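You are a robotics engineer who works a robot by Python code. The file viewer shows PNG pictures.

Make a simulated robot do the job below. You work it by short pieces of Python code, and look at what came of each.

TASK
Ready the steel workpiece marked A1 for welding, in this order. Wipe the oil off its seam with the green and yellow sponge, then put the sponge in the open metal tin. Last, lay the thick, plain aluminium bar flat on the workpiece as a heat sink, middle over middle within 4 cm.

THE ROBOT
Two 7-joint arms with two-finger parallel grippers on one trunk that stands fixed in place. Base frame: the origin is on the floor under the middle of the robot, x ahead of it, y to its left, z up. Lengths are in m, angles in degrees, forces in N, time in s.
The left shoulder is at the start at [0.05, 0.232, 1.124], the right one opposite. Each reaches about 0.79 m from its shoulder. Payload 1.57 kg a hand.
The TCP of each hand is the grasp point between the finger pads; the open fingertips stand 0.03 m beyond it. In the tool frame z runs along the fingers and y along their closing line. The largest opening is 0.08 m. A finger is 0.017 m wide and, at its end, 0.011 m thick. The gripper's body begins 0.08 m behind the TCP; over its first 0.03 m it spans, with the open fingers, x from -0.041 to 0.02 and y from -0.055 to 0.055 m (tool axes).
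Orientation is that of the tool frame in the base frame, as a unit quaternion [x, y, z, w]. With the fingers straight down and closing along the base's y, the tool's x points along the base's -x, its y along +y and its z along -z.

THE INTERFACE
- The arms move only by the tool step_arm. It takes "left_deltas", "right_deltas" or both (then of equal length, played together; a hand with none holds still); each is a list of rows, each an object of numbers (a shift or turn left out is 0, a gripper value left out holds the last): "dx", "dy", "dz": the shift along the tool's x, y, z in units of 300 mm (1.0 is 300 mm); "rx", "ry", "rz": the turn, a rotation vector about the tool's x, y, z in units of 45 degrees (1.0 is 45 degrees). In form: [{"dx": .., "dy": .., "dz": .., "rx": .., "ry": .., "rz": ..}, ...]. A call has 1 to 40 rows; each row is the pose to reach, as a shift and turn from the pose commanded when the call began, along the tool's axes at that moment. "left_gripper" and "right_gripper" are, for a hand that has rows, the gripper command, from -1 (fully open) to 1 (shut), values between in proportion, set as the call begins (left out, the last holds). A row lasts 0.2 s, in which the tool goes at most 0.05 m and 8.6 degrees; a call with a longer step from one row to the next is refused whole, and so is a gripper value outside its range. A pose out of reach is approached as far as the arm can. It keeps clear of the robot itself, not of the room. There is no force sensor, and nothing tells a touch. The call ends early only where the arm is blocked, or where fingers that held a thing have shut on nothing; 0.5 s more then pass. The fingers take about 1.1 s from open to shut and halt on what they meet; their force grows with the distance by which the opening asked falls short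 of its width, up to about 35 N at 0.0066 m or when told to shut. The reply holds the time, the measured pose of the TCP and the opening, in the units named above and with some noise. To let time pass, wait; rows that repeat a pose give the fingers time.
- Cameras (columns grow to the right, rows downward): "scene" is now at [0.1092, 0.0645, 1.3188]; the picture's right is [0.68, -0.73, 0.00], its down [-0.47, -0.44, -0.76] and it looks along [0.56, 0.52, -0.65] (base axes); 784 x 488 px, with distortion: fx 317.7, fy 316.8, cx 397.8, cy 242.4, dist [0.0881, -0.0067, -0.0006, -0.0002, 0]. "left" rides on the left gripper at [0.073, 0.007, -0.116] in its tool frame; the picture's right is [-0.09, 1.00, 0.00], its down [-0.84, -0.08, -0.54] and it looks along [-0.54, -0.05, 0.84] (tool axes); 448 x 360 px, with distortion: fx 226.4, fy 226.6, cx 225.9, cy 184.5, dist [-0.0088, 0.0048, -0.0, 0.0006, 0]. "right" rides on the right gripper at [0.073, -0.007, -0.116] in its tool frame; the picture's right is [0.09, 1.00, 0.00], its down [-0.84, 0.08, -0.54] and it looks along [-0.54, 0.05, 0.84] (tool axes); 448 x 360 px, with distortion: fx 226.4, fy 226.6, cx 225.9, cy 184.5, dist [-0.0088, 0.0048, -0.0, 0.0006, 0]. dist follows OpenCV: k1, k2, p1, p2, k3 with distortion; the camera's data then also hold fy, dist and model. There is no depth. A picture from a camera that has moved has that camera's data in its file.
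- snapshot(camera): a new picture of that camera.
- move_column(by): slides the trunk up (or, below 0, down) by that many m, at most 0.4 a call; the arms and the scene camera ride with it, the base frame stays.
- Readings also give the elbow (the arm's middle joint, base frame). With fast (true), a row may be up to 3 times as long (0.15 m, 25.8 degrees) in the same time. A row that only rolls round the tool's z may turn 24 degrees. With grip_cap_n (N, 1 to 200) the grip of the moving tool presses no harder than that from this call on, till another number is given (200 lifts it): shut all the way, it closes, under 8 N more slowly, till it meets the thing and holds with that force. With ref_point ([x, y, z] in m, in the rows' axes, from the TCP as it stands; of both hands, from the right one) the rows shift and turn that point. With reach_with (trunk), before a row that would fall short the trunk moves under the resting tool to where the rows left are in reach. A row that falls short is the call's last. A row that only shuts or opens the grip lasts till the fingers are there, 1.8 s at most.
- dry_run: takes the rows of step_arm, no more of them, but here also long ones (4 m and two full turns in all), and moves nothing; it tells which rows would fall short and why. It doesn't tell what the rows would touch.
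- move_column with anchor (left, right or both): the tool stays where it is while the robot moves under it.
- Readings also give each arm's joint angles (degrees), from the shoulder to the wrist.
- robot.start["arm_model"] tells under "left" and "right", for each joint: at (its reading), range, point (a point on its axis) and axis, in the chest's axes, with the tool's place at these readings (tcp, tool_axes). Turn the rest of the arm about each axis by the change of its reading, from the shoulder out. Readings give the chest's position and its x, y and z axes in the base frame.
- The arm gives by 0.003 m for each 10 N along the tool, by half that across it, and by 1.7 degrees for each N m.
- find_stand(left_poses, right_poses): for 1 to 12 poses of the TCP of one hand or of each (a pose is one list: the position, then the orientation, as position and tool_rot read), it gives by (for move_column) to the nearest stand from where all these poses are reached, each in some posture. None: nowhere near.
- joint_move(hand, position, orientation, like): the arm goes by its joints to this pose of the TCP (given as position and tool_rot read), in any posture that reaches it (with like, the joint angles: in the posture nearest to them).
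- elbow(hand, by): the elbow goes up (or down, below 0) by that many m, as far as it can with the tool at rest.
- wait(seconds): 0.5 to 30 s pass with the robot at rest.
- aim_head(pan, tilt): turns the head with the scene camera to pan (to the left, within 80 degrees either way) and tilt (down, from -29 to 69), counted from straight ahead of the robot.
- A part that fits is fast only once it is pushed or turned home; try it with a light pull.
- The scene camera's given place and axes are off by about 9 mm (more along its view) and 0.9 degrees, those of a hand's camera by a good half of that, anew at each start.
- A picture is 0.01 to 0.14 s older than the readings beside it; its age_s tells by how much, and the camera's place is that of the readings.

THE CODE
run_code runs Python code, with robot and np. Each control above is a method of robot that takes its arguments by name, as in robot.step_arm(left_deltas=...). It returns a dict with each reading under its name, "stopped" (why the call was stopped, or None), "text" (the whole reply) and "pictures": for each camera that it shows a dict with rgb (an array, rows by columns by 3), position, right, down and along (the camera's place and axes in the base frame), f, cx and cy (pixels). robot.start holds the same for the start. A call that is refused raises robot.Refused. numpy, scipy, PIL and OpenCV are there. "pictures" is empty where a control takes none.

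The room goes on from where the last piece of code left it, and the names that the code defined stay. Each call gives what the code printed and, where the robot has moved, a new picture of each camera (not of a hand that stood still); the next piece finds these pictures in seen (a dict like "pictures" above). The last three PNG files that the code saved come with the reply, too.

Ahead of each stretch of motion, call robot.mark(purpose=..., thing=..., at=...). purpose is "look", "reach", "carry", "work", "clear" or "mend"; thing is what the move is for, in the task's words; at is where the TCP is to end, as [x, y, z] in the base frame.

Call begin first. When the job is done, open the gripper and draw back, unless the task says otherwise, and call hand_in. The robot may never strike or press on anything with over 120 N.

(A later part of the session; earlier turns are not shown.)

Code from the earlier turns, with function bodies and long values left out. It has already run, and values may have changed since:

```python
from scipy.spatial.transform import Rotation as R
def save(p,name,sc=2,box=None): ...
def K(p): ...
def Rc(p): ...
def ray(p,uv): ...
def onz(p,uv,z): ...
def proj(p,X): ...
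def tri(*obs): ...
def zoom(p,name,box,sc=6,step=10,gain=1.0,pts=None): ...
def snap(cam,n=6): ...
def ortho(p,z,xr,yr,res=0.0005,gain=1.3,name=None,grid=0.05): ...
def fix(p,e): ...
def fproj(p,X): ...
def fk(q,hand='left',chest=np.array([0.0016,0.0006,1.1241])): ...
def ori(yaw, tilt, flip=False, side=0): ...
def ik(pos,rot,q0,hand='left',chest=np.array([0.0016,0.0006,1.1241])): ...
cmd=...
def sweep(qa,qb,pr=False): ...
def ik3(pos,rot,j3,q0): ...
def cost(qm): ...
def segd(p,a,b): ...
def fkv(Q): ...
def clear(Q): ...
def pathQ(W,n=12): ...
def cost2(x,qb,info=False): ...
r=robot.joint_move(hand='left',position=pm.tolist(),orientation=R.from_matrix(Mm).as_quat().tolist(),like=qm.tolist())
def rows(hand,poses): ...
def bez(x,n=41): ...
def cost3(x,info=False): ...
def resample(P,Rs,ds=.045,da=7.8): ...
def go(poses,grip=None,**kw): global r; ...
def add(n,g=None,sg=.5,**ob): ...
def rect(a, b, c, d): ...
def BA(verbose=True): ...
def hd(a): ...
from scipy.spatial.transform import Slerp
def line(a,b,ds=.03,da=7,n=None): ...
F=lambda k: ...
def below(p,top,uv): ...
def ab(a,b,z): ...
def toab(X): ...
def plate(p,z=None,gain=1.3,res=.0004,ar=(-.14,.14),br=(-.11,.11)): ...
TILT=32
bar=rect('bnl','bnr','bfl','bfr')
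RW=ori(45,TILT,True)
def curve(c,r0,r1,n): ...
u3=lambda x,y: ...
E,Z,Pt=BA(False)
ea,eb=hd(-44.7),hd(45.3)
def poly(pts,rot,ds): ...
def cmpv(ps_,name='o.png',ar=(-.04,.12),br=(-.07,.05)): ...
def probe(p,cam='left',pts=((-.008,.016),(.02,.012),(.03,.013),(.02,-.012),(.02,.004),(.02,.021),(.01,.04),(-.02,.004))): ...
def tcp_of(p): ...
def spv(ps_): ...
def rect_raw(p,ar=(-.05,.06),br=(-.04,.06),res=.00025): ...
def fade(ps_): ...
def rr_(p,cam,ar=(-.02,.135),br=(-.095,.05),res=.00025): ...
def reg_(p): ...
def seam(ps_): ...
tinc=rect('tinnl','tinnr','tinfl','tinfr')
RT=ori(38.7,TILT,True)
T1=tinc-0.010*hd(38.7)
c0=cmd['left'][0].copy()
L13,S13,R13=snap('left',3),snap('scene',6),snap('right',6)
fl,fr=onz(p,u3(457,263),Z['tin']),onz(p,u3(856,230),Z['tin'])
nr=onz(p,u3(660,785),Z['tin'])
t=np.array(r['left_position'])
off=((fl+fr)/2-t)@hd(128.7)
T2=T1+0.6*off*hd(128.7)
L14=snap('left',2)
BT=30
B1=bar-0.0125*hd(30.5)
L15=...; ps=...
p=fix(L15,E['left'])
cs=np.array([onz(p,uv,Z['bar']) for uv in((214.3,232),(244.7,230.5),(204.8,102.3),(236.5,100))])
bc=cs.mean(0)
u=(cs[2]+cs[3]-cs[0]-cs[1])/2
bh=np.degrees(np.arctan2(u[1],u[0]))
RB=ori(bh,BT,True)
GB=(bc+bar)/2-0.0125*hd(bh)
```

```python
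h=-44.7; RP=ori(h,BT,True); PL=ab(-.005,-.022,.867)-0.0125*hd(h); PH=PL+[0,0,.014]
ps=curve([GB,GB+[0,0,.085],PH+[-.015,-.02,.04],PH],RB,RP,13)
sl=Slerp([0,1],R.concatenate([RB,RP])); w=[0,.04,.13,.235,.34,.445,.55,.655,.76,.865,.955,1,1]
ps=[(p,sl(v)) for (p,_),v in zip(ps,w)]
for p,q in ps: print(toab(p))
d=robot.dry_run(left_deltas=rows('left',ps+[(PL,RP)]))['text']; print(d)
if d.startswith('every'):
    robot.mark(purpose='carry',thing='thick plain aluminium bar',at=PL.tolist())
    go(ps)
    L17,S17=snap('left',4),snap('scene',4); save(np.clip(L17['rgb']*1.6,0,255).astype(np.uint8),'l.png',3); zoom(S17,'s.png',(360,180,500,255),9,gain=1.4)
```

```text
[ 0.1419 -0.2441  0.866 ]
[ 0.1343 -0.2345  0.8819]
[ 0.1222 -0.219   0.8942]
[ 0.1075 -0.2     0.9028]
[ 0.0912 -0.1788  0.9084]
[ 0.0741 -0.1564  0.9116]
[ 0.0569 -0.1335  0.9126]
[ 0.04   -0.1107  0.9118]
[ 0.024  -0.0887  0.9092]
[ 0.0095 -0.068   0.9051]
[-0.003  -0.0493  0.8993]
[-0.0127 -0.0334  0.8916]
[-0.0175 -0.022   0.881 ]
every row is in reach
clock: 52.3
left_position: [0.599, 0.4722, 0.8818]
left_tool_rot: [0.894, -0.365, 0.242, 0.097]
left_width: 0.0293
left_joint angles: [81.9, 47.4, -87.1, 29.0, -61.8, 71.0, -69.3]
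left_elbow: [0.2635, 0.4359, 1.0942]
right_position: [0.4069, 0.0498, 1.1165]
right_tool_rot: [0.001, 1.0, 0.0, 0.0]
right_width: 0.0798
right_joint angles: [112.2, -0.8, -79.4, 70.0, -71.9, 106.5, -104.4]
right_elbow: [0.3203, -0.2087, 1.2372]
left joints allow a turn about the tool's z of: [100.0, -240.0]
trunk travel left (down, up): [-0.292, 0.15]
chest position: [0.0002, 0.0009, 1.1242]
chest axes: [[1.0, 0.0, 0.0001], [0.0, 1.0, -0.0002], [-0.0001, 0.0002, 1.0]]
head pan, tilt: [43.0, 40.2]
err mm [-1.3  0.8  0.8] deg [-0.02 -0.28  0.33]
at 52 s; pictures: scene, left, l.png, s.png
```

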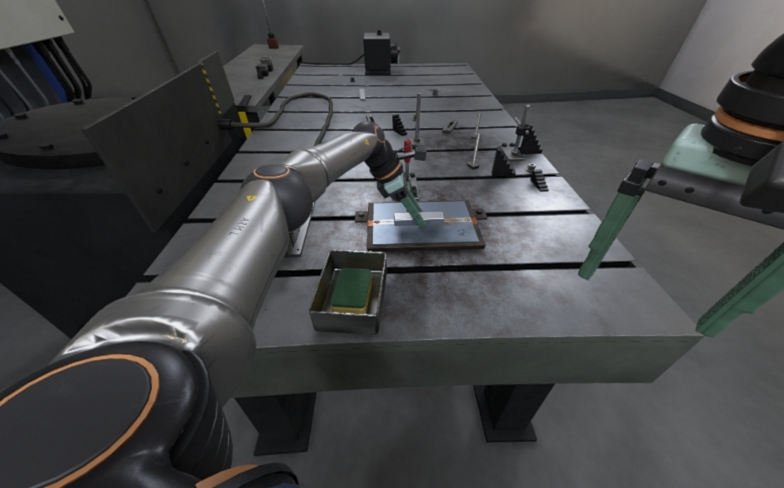

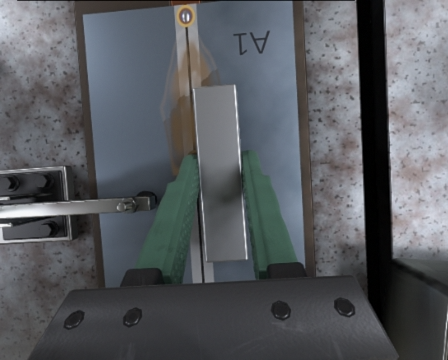

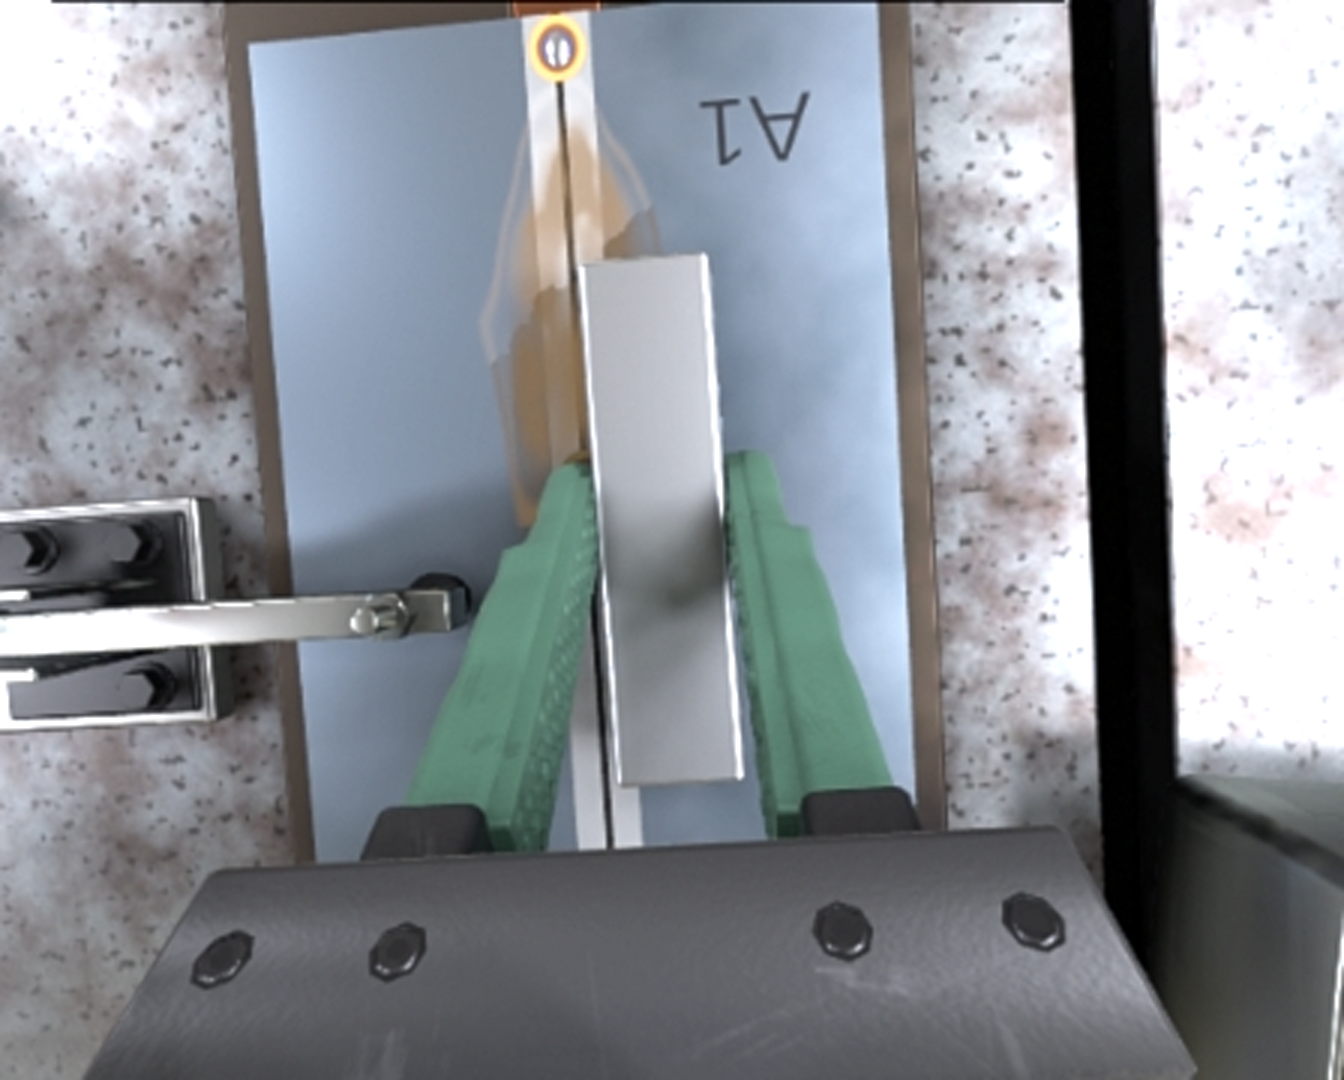

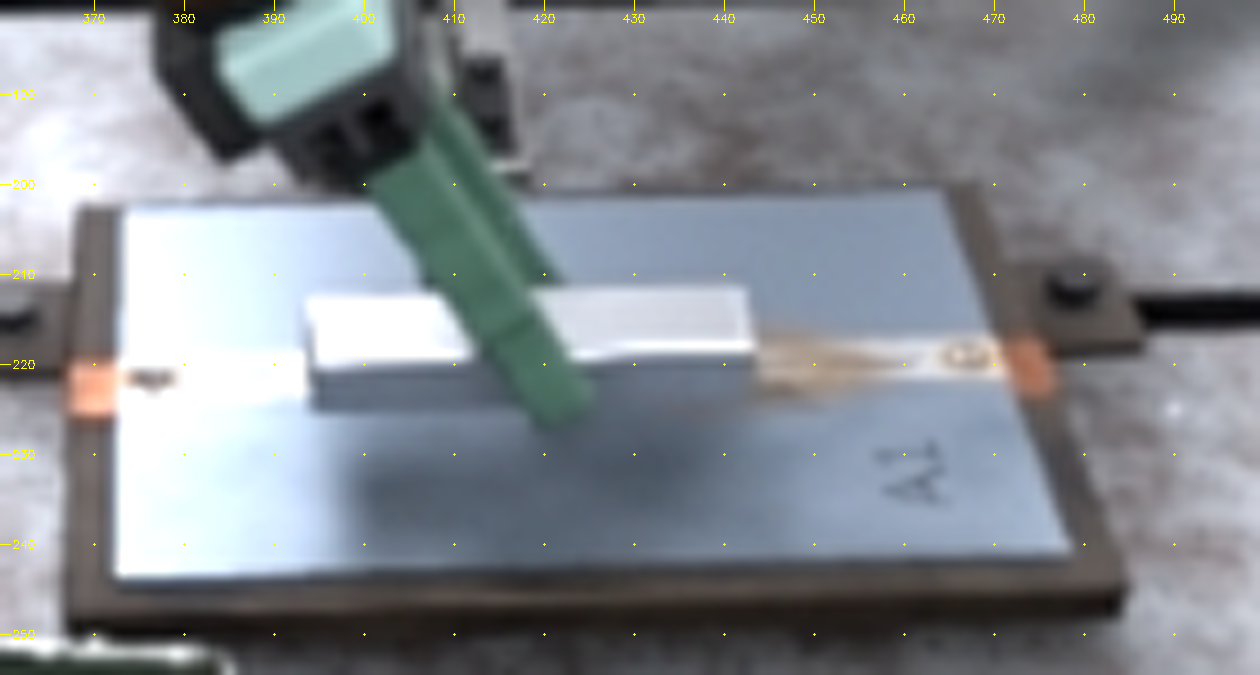

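```python
robot.mark(purpose='carry',thing='thick plain aluminium bar',at=PL.tolist())
go([(PL+[0,0,.005],RP),(PL,RP)])
if not r['stopped']:
    END=ab(-.07,-.12,0.99)
    robot.mark(purpose='clear',thing='thick plain aluminium bar',at=END.tolist())
    go([(PL,RP),(PL+[0,0,.012],RP),(PL+[0,0,.032]-.004*eb,RP)],grip=-0.12)
    L18=snap('left',4)
    U=cmd['left'][0]
    ps=curve([U,U+[0,0,.03]-.015*eb,END+[0,0,-.015]+.03*eb,END],RP,RP,4)
    d=robot.dry_run(left_deltas=rows('left',ps))['text']; print(d)
    if d.startswith('every'): go(ps,grip=-1)
    L19,S19=snap('left',4),snap('scene',5)
    zoom(L18,'l.png',(130,60,300,270),5,gain=1.5); zoom(S19,'s.png',(300,185,500,345),7,gain=1.3)
```

```text
clock: 52.9
left_position: [0.5998, 0.4723, 0.8671]
left_tool_rot: [0.894, -0.365, 0.242, 0.096]
left_width: 0.0293
left_joint angles: [80.2, 46.5, -86.6, 27.3, -61.2, 70.1, -70.9]
left_elbow: [0.2631, 0.4337, 1.0884]
right_position: [0.4071, 0.0497, 1.1164]
right_tool_rot: [0.002, 1.0, 0.001, 0.0]
right_width: 0.0798
right_joint angles: [112.2, -0.8, -79.4, 69.9, -71.9, 106.5, -104.4]
right_elbow: [0.3203, -0.2087, 1.2372]
left joints allow a turn about the tool's z of: [100.0, -240.0]
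trunk travel left (down, up): [-0.292, 0.15]
chest position: [0.0003, 0.0008, 1.1242]
chest axes: [[1.0, 0.0, -0.0001], [0.0, 1.0, -0.0001], [0.0001, 0.0001, 1.0]]
head pan, tilt: [43.0, 40.2]
err mm [-0.5  0.9  0.1] deg [ 0.08 -0.33  0.36]
clock: 54.1
left_position: [0.5962, 0.4683, 0.8995]
left_tool_rot: [0.894, -0.367, 0.239, 0.098]
left_width: 0.0444
left_joint angles: [84.1, 49.8, -87.4, 33.8, -63.3, 72.1, -66.1]
left_elbow: [0.2526, 0.4443, 1.1023]
right_position: [0.4068, 0.0495, 1.1165]
right_tool_rot: [0.002, 1.0, 0.001, 0.0]
right_width: 0.0798
right_joint angles: [112.2, -0.8, -79.4, 69.9, -71.9, 106.5, -104.5]
right_elbow: [0.3203, -0.2087, 1.2372]
left joints allow a turn about the tool's z of: [100.0, -240.0]
trunk travel left (down, up): [-0.292, 0.15]
chest position: [-0.0, 0.0006, 1.1242]
chest axes: [[1.0, -0.0001, 0.0002], [0.0001, 1.0, 0.0002], [-0.0002, -0.0002, 1.0]]
head pan, tilt: [43.0, 40.2]
err mm [-1.3 -0.3  0.5] deg [0.06 0.04 0.07]
every row is in reach
clock: 55.5
left_position: [0.4922, 0.4393, 0.9904]
left_tool_rot: [0.894, -0.366, 0.239, 0.098]
left_width: 0.0798
left_joint angles: [94.5, 77.0, -86.3, 81.5, -70.8, 75.2, -41.2]
left_elbow: [0.1359, 0.5153, 1.1321]
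right_position: [0.4069, 0.0497, 1.1164]
right_tool_rot: [0.001, 1.0, 0.001, 0.0]
right_width: 0.0798
right_joint angles: [112.2, -0.8, -79.4, 69.9, -71.9, 106.5, -104.4]
right_elbow: [0.3203, -0.2087, 1.2372]
left joints allow a turn about the tool's z of: [130.0, -210.0]
trunk travel left (down, up): [-0.292, 0.15]
chest position: [0.0001, 0.0007, 1.1242]
chest axes: [[1.0, 0.0, 0.0001], [0.0, 1.0, 0.0], [-0.0001, 0.0, 1.0]]
head pan, tilt: [43.0, 40.2]
err mm [-1.8  0.6  0.4] deg [0.03 0.05 0.17]
at 56 s; pictures: scene, left, l.png, s.png
```

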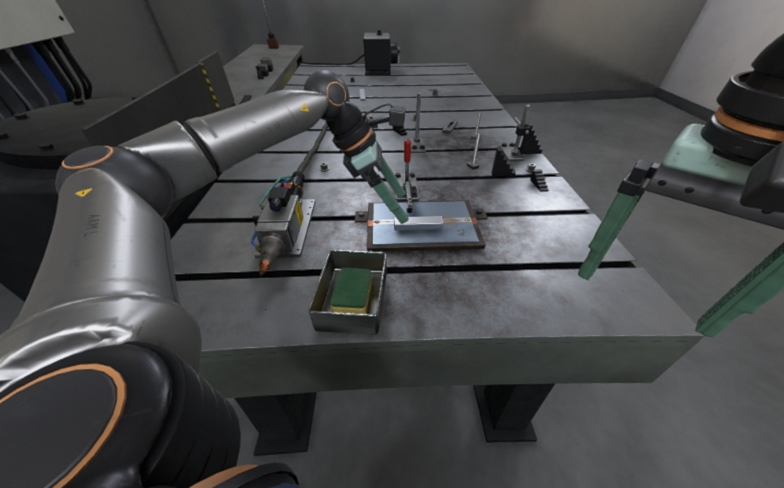

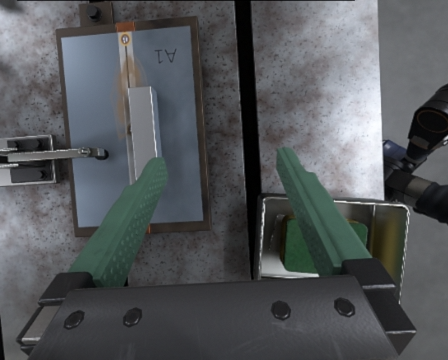

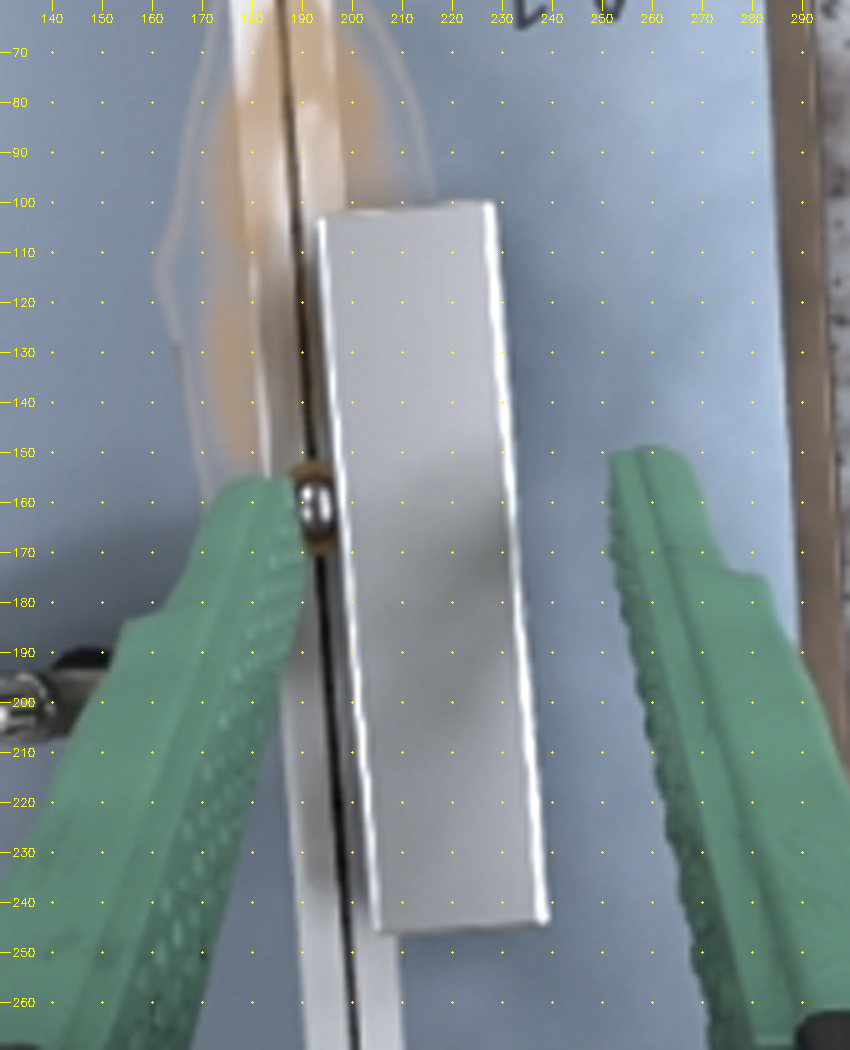

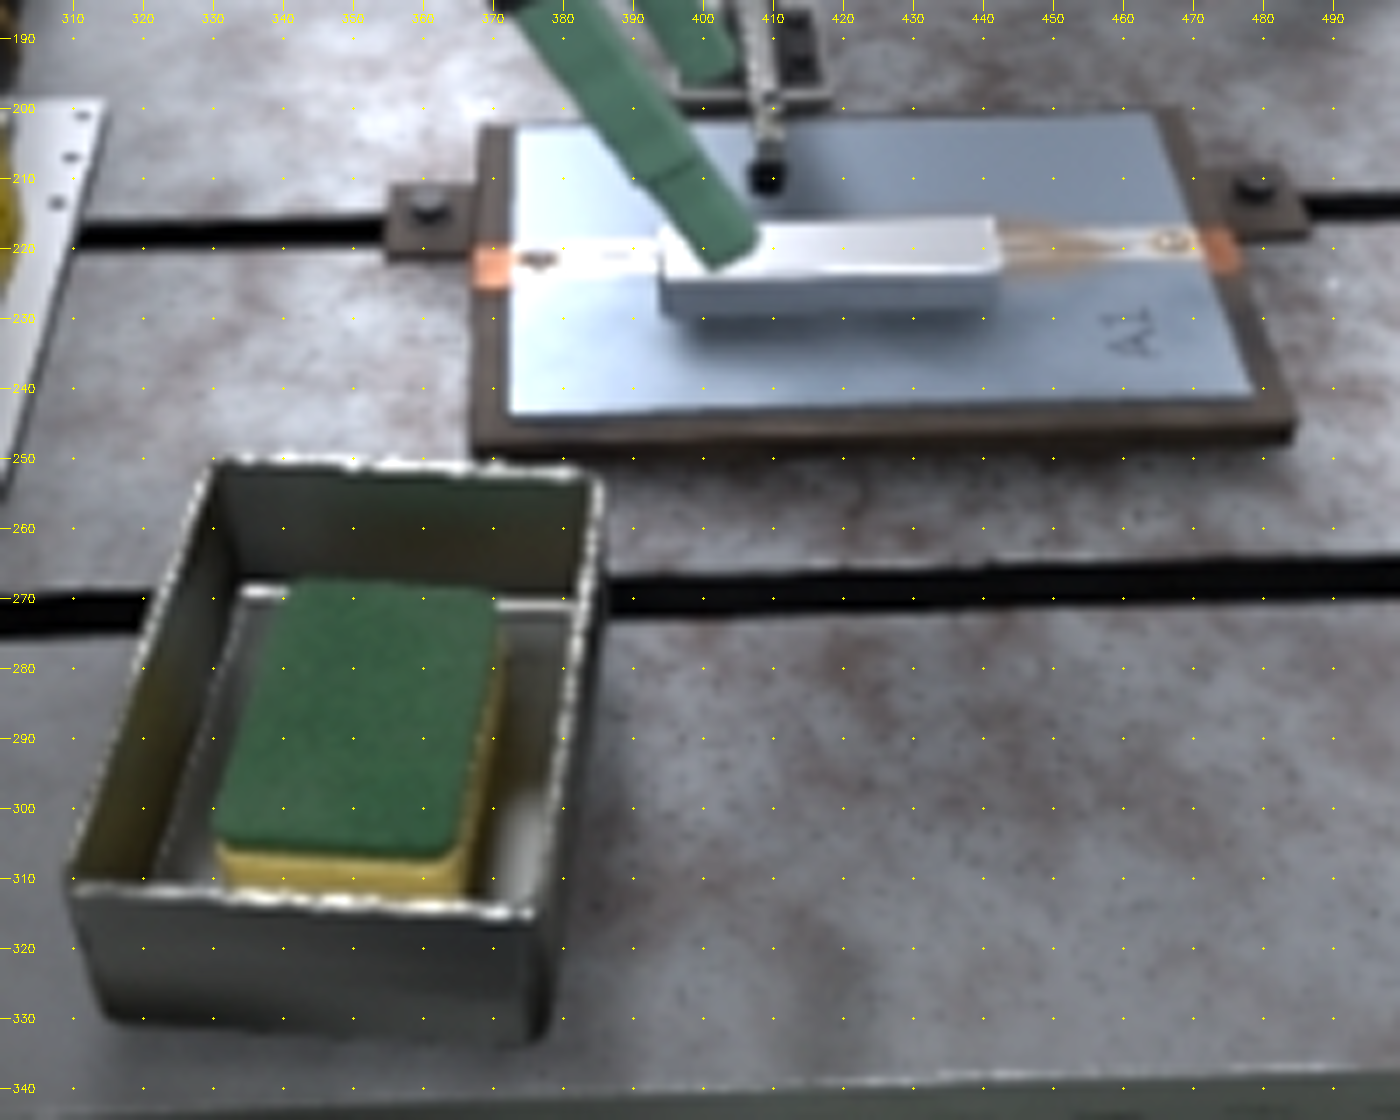

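```python
p=fix(L18,E['left']); cs=np.array([onz(p,uv,Z['plate']+.018) for uv in((192.7,102.3),(228.7,99.7),(204,246.5),(239.7,244.5))])
tk=onz(p,(192.7,161.3),Z['plate'])
print(toab(cs.mean(0)),toab(tk),np.linalg.norm((cs.mean(0)-tk)[:2]),np.linalg.norm(cs[0]-cs[1]),np.linalg.norm(cs[2]-cs[3]))
q=fix(S19,E['scene']); print(toab(tri((p,(228.7,99.7)),(q,(442.5,223.3)))[0]),toab(tri((p,(239.7,244.5)),(q,(394.3,224.4)))[0]))
```

```text
[-0.0126 -0.0209  0.853 ] [0.0005 0.001  0.835 ] 0.025498590052868562 0.02936831205876679 0.02977225018303556
[ 0.0469 -0.035   0.8507] [-0.0717 -0.0364  0.8521]
at 56 s; pictures: none, as the robot has not moved
```

Request:
hand_in()

```text
Handed in.
```

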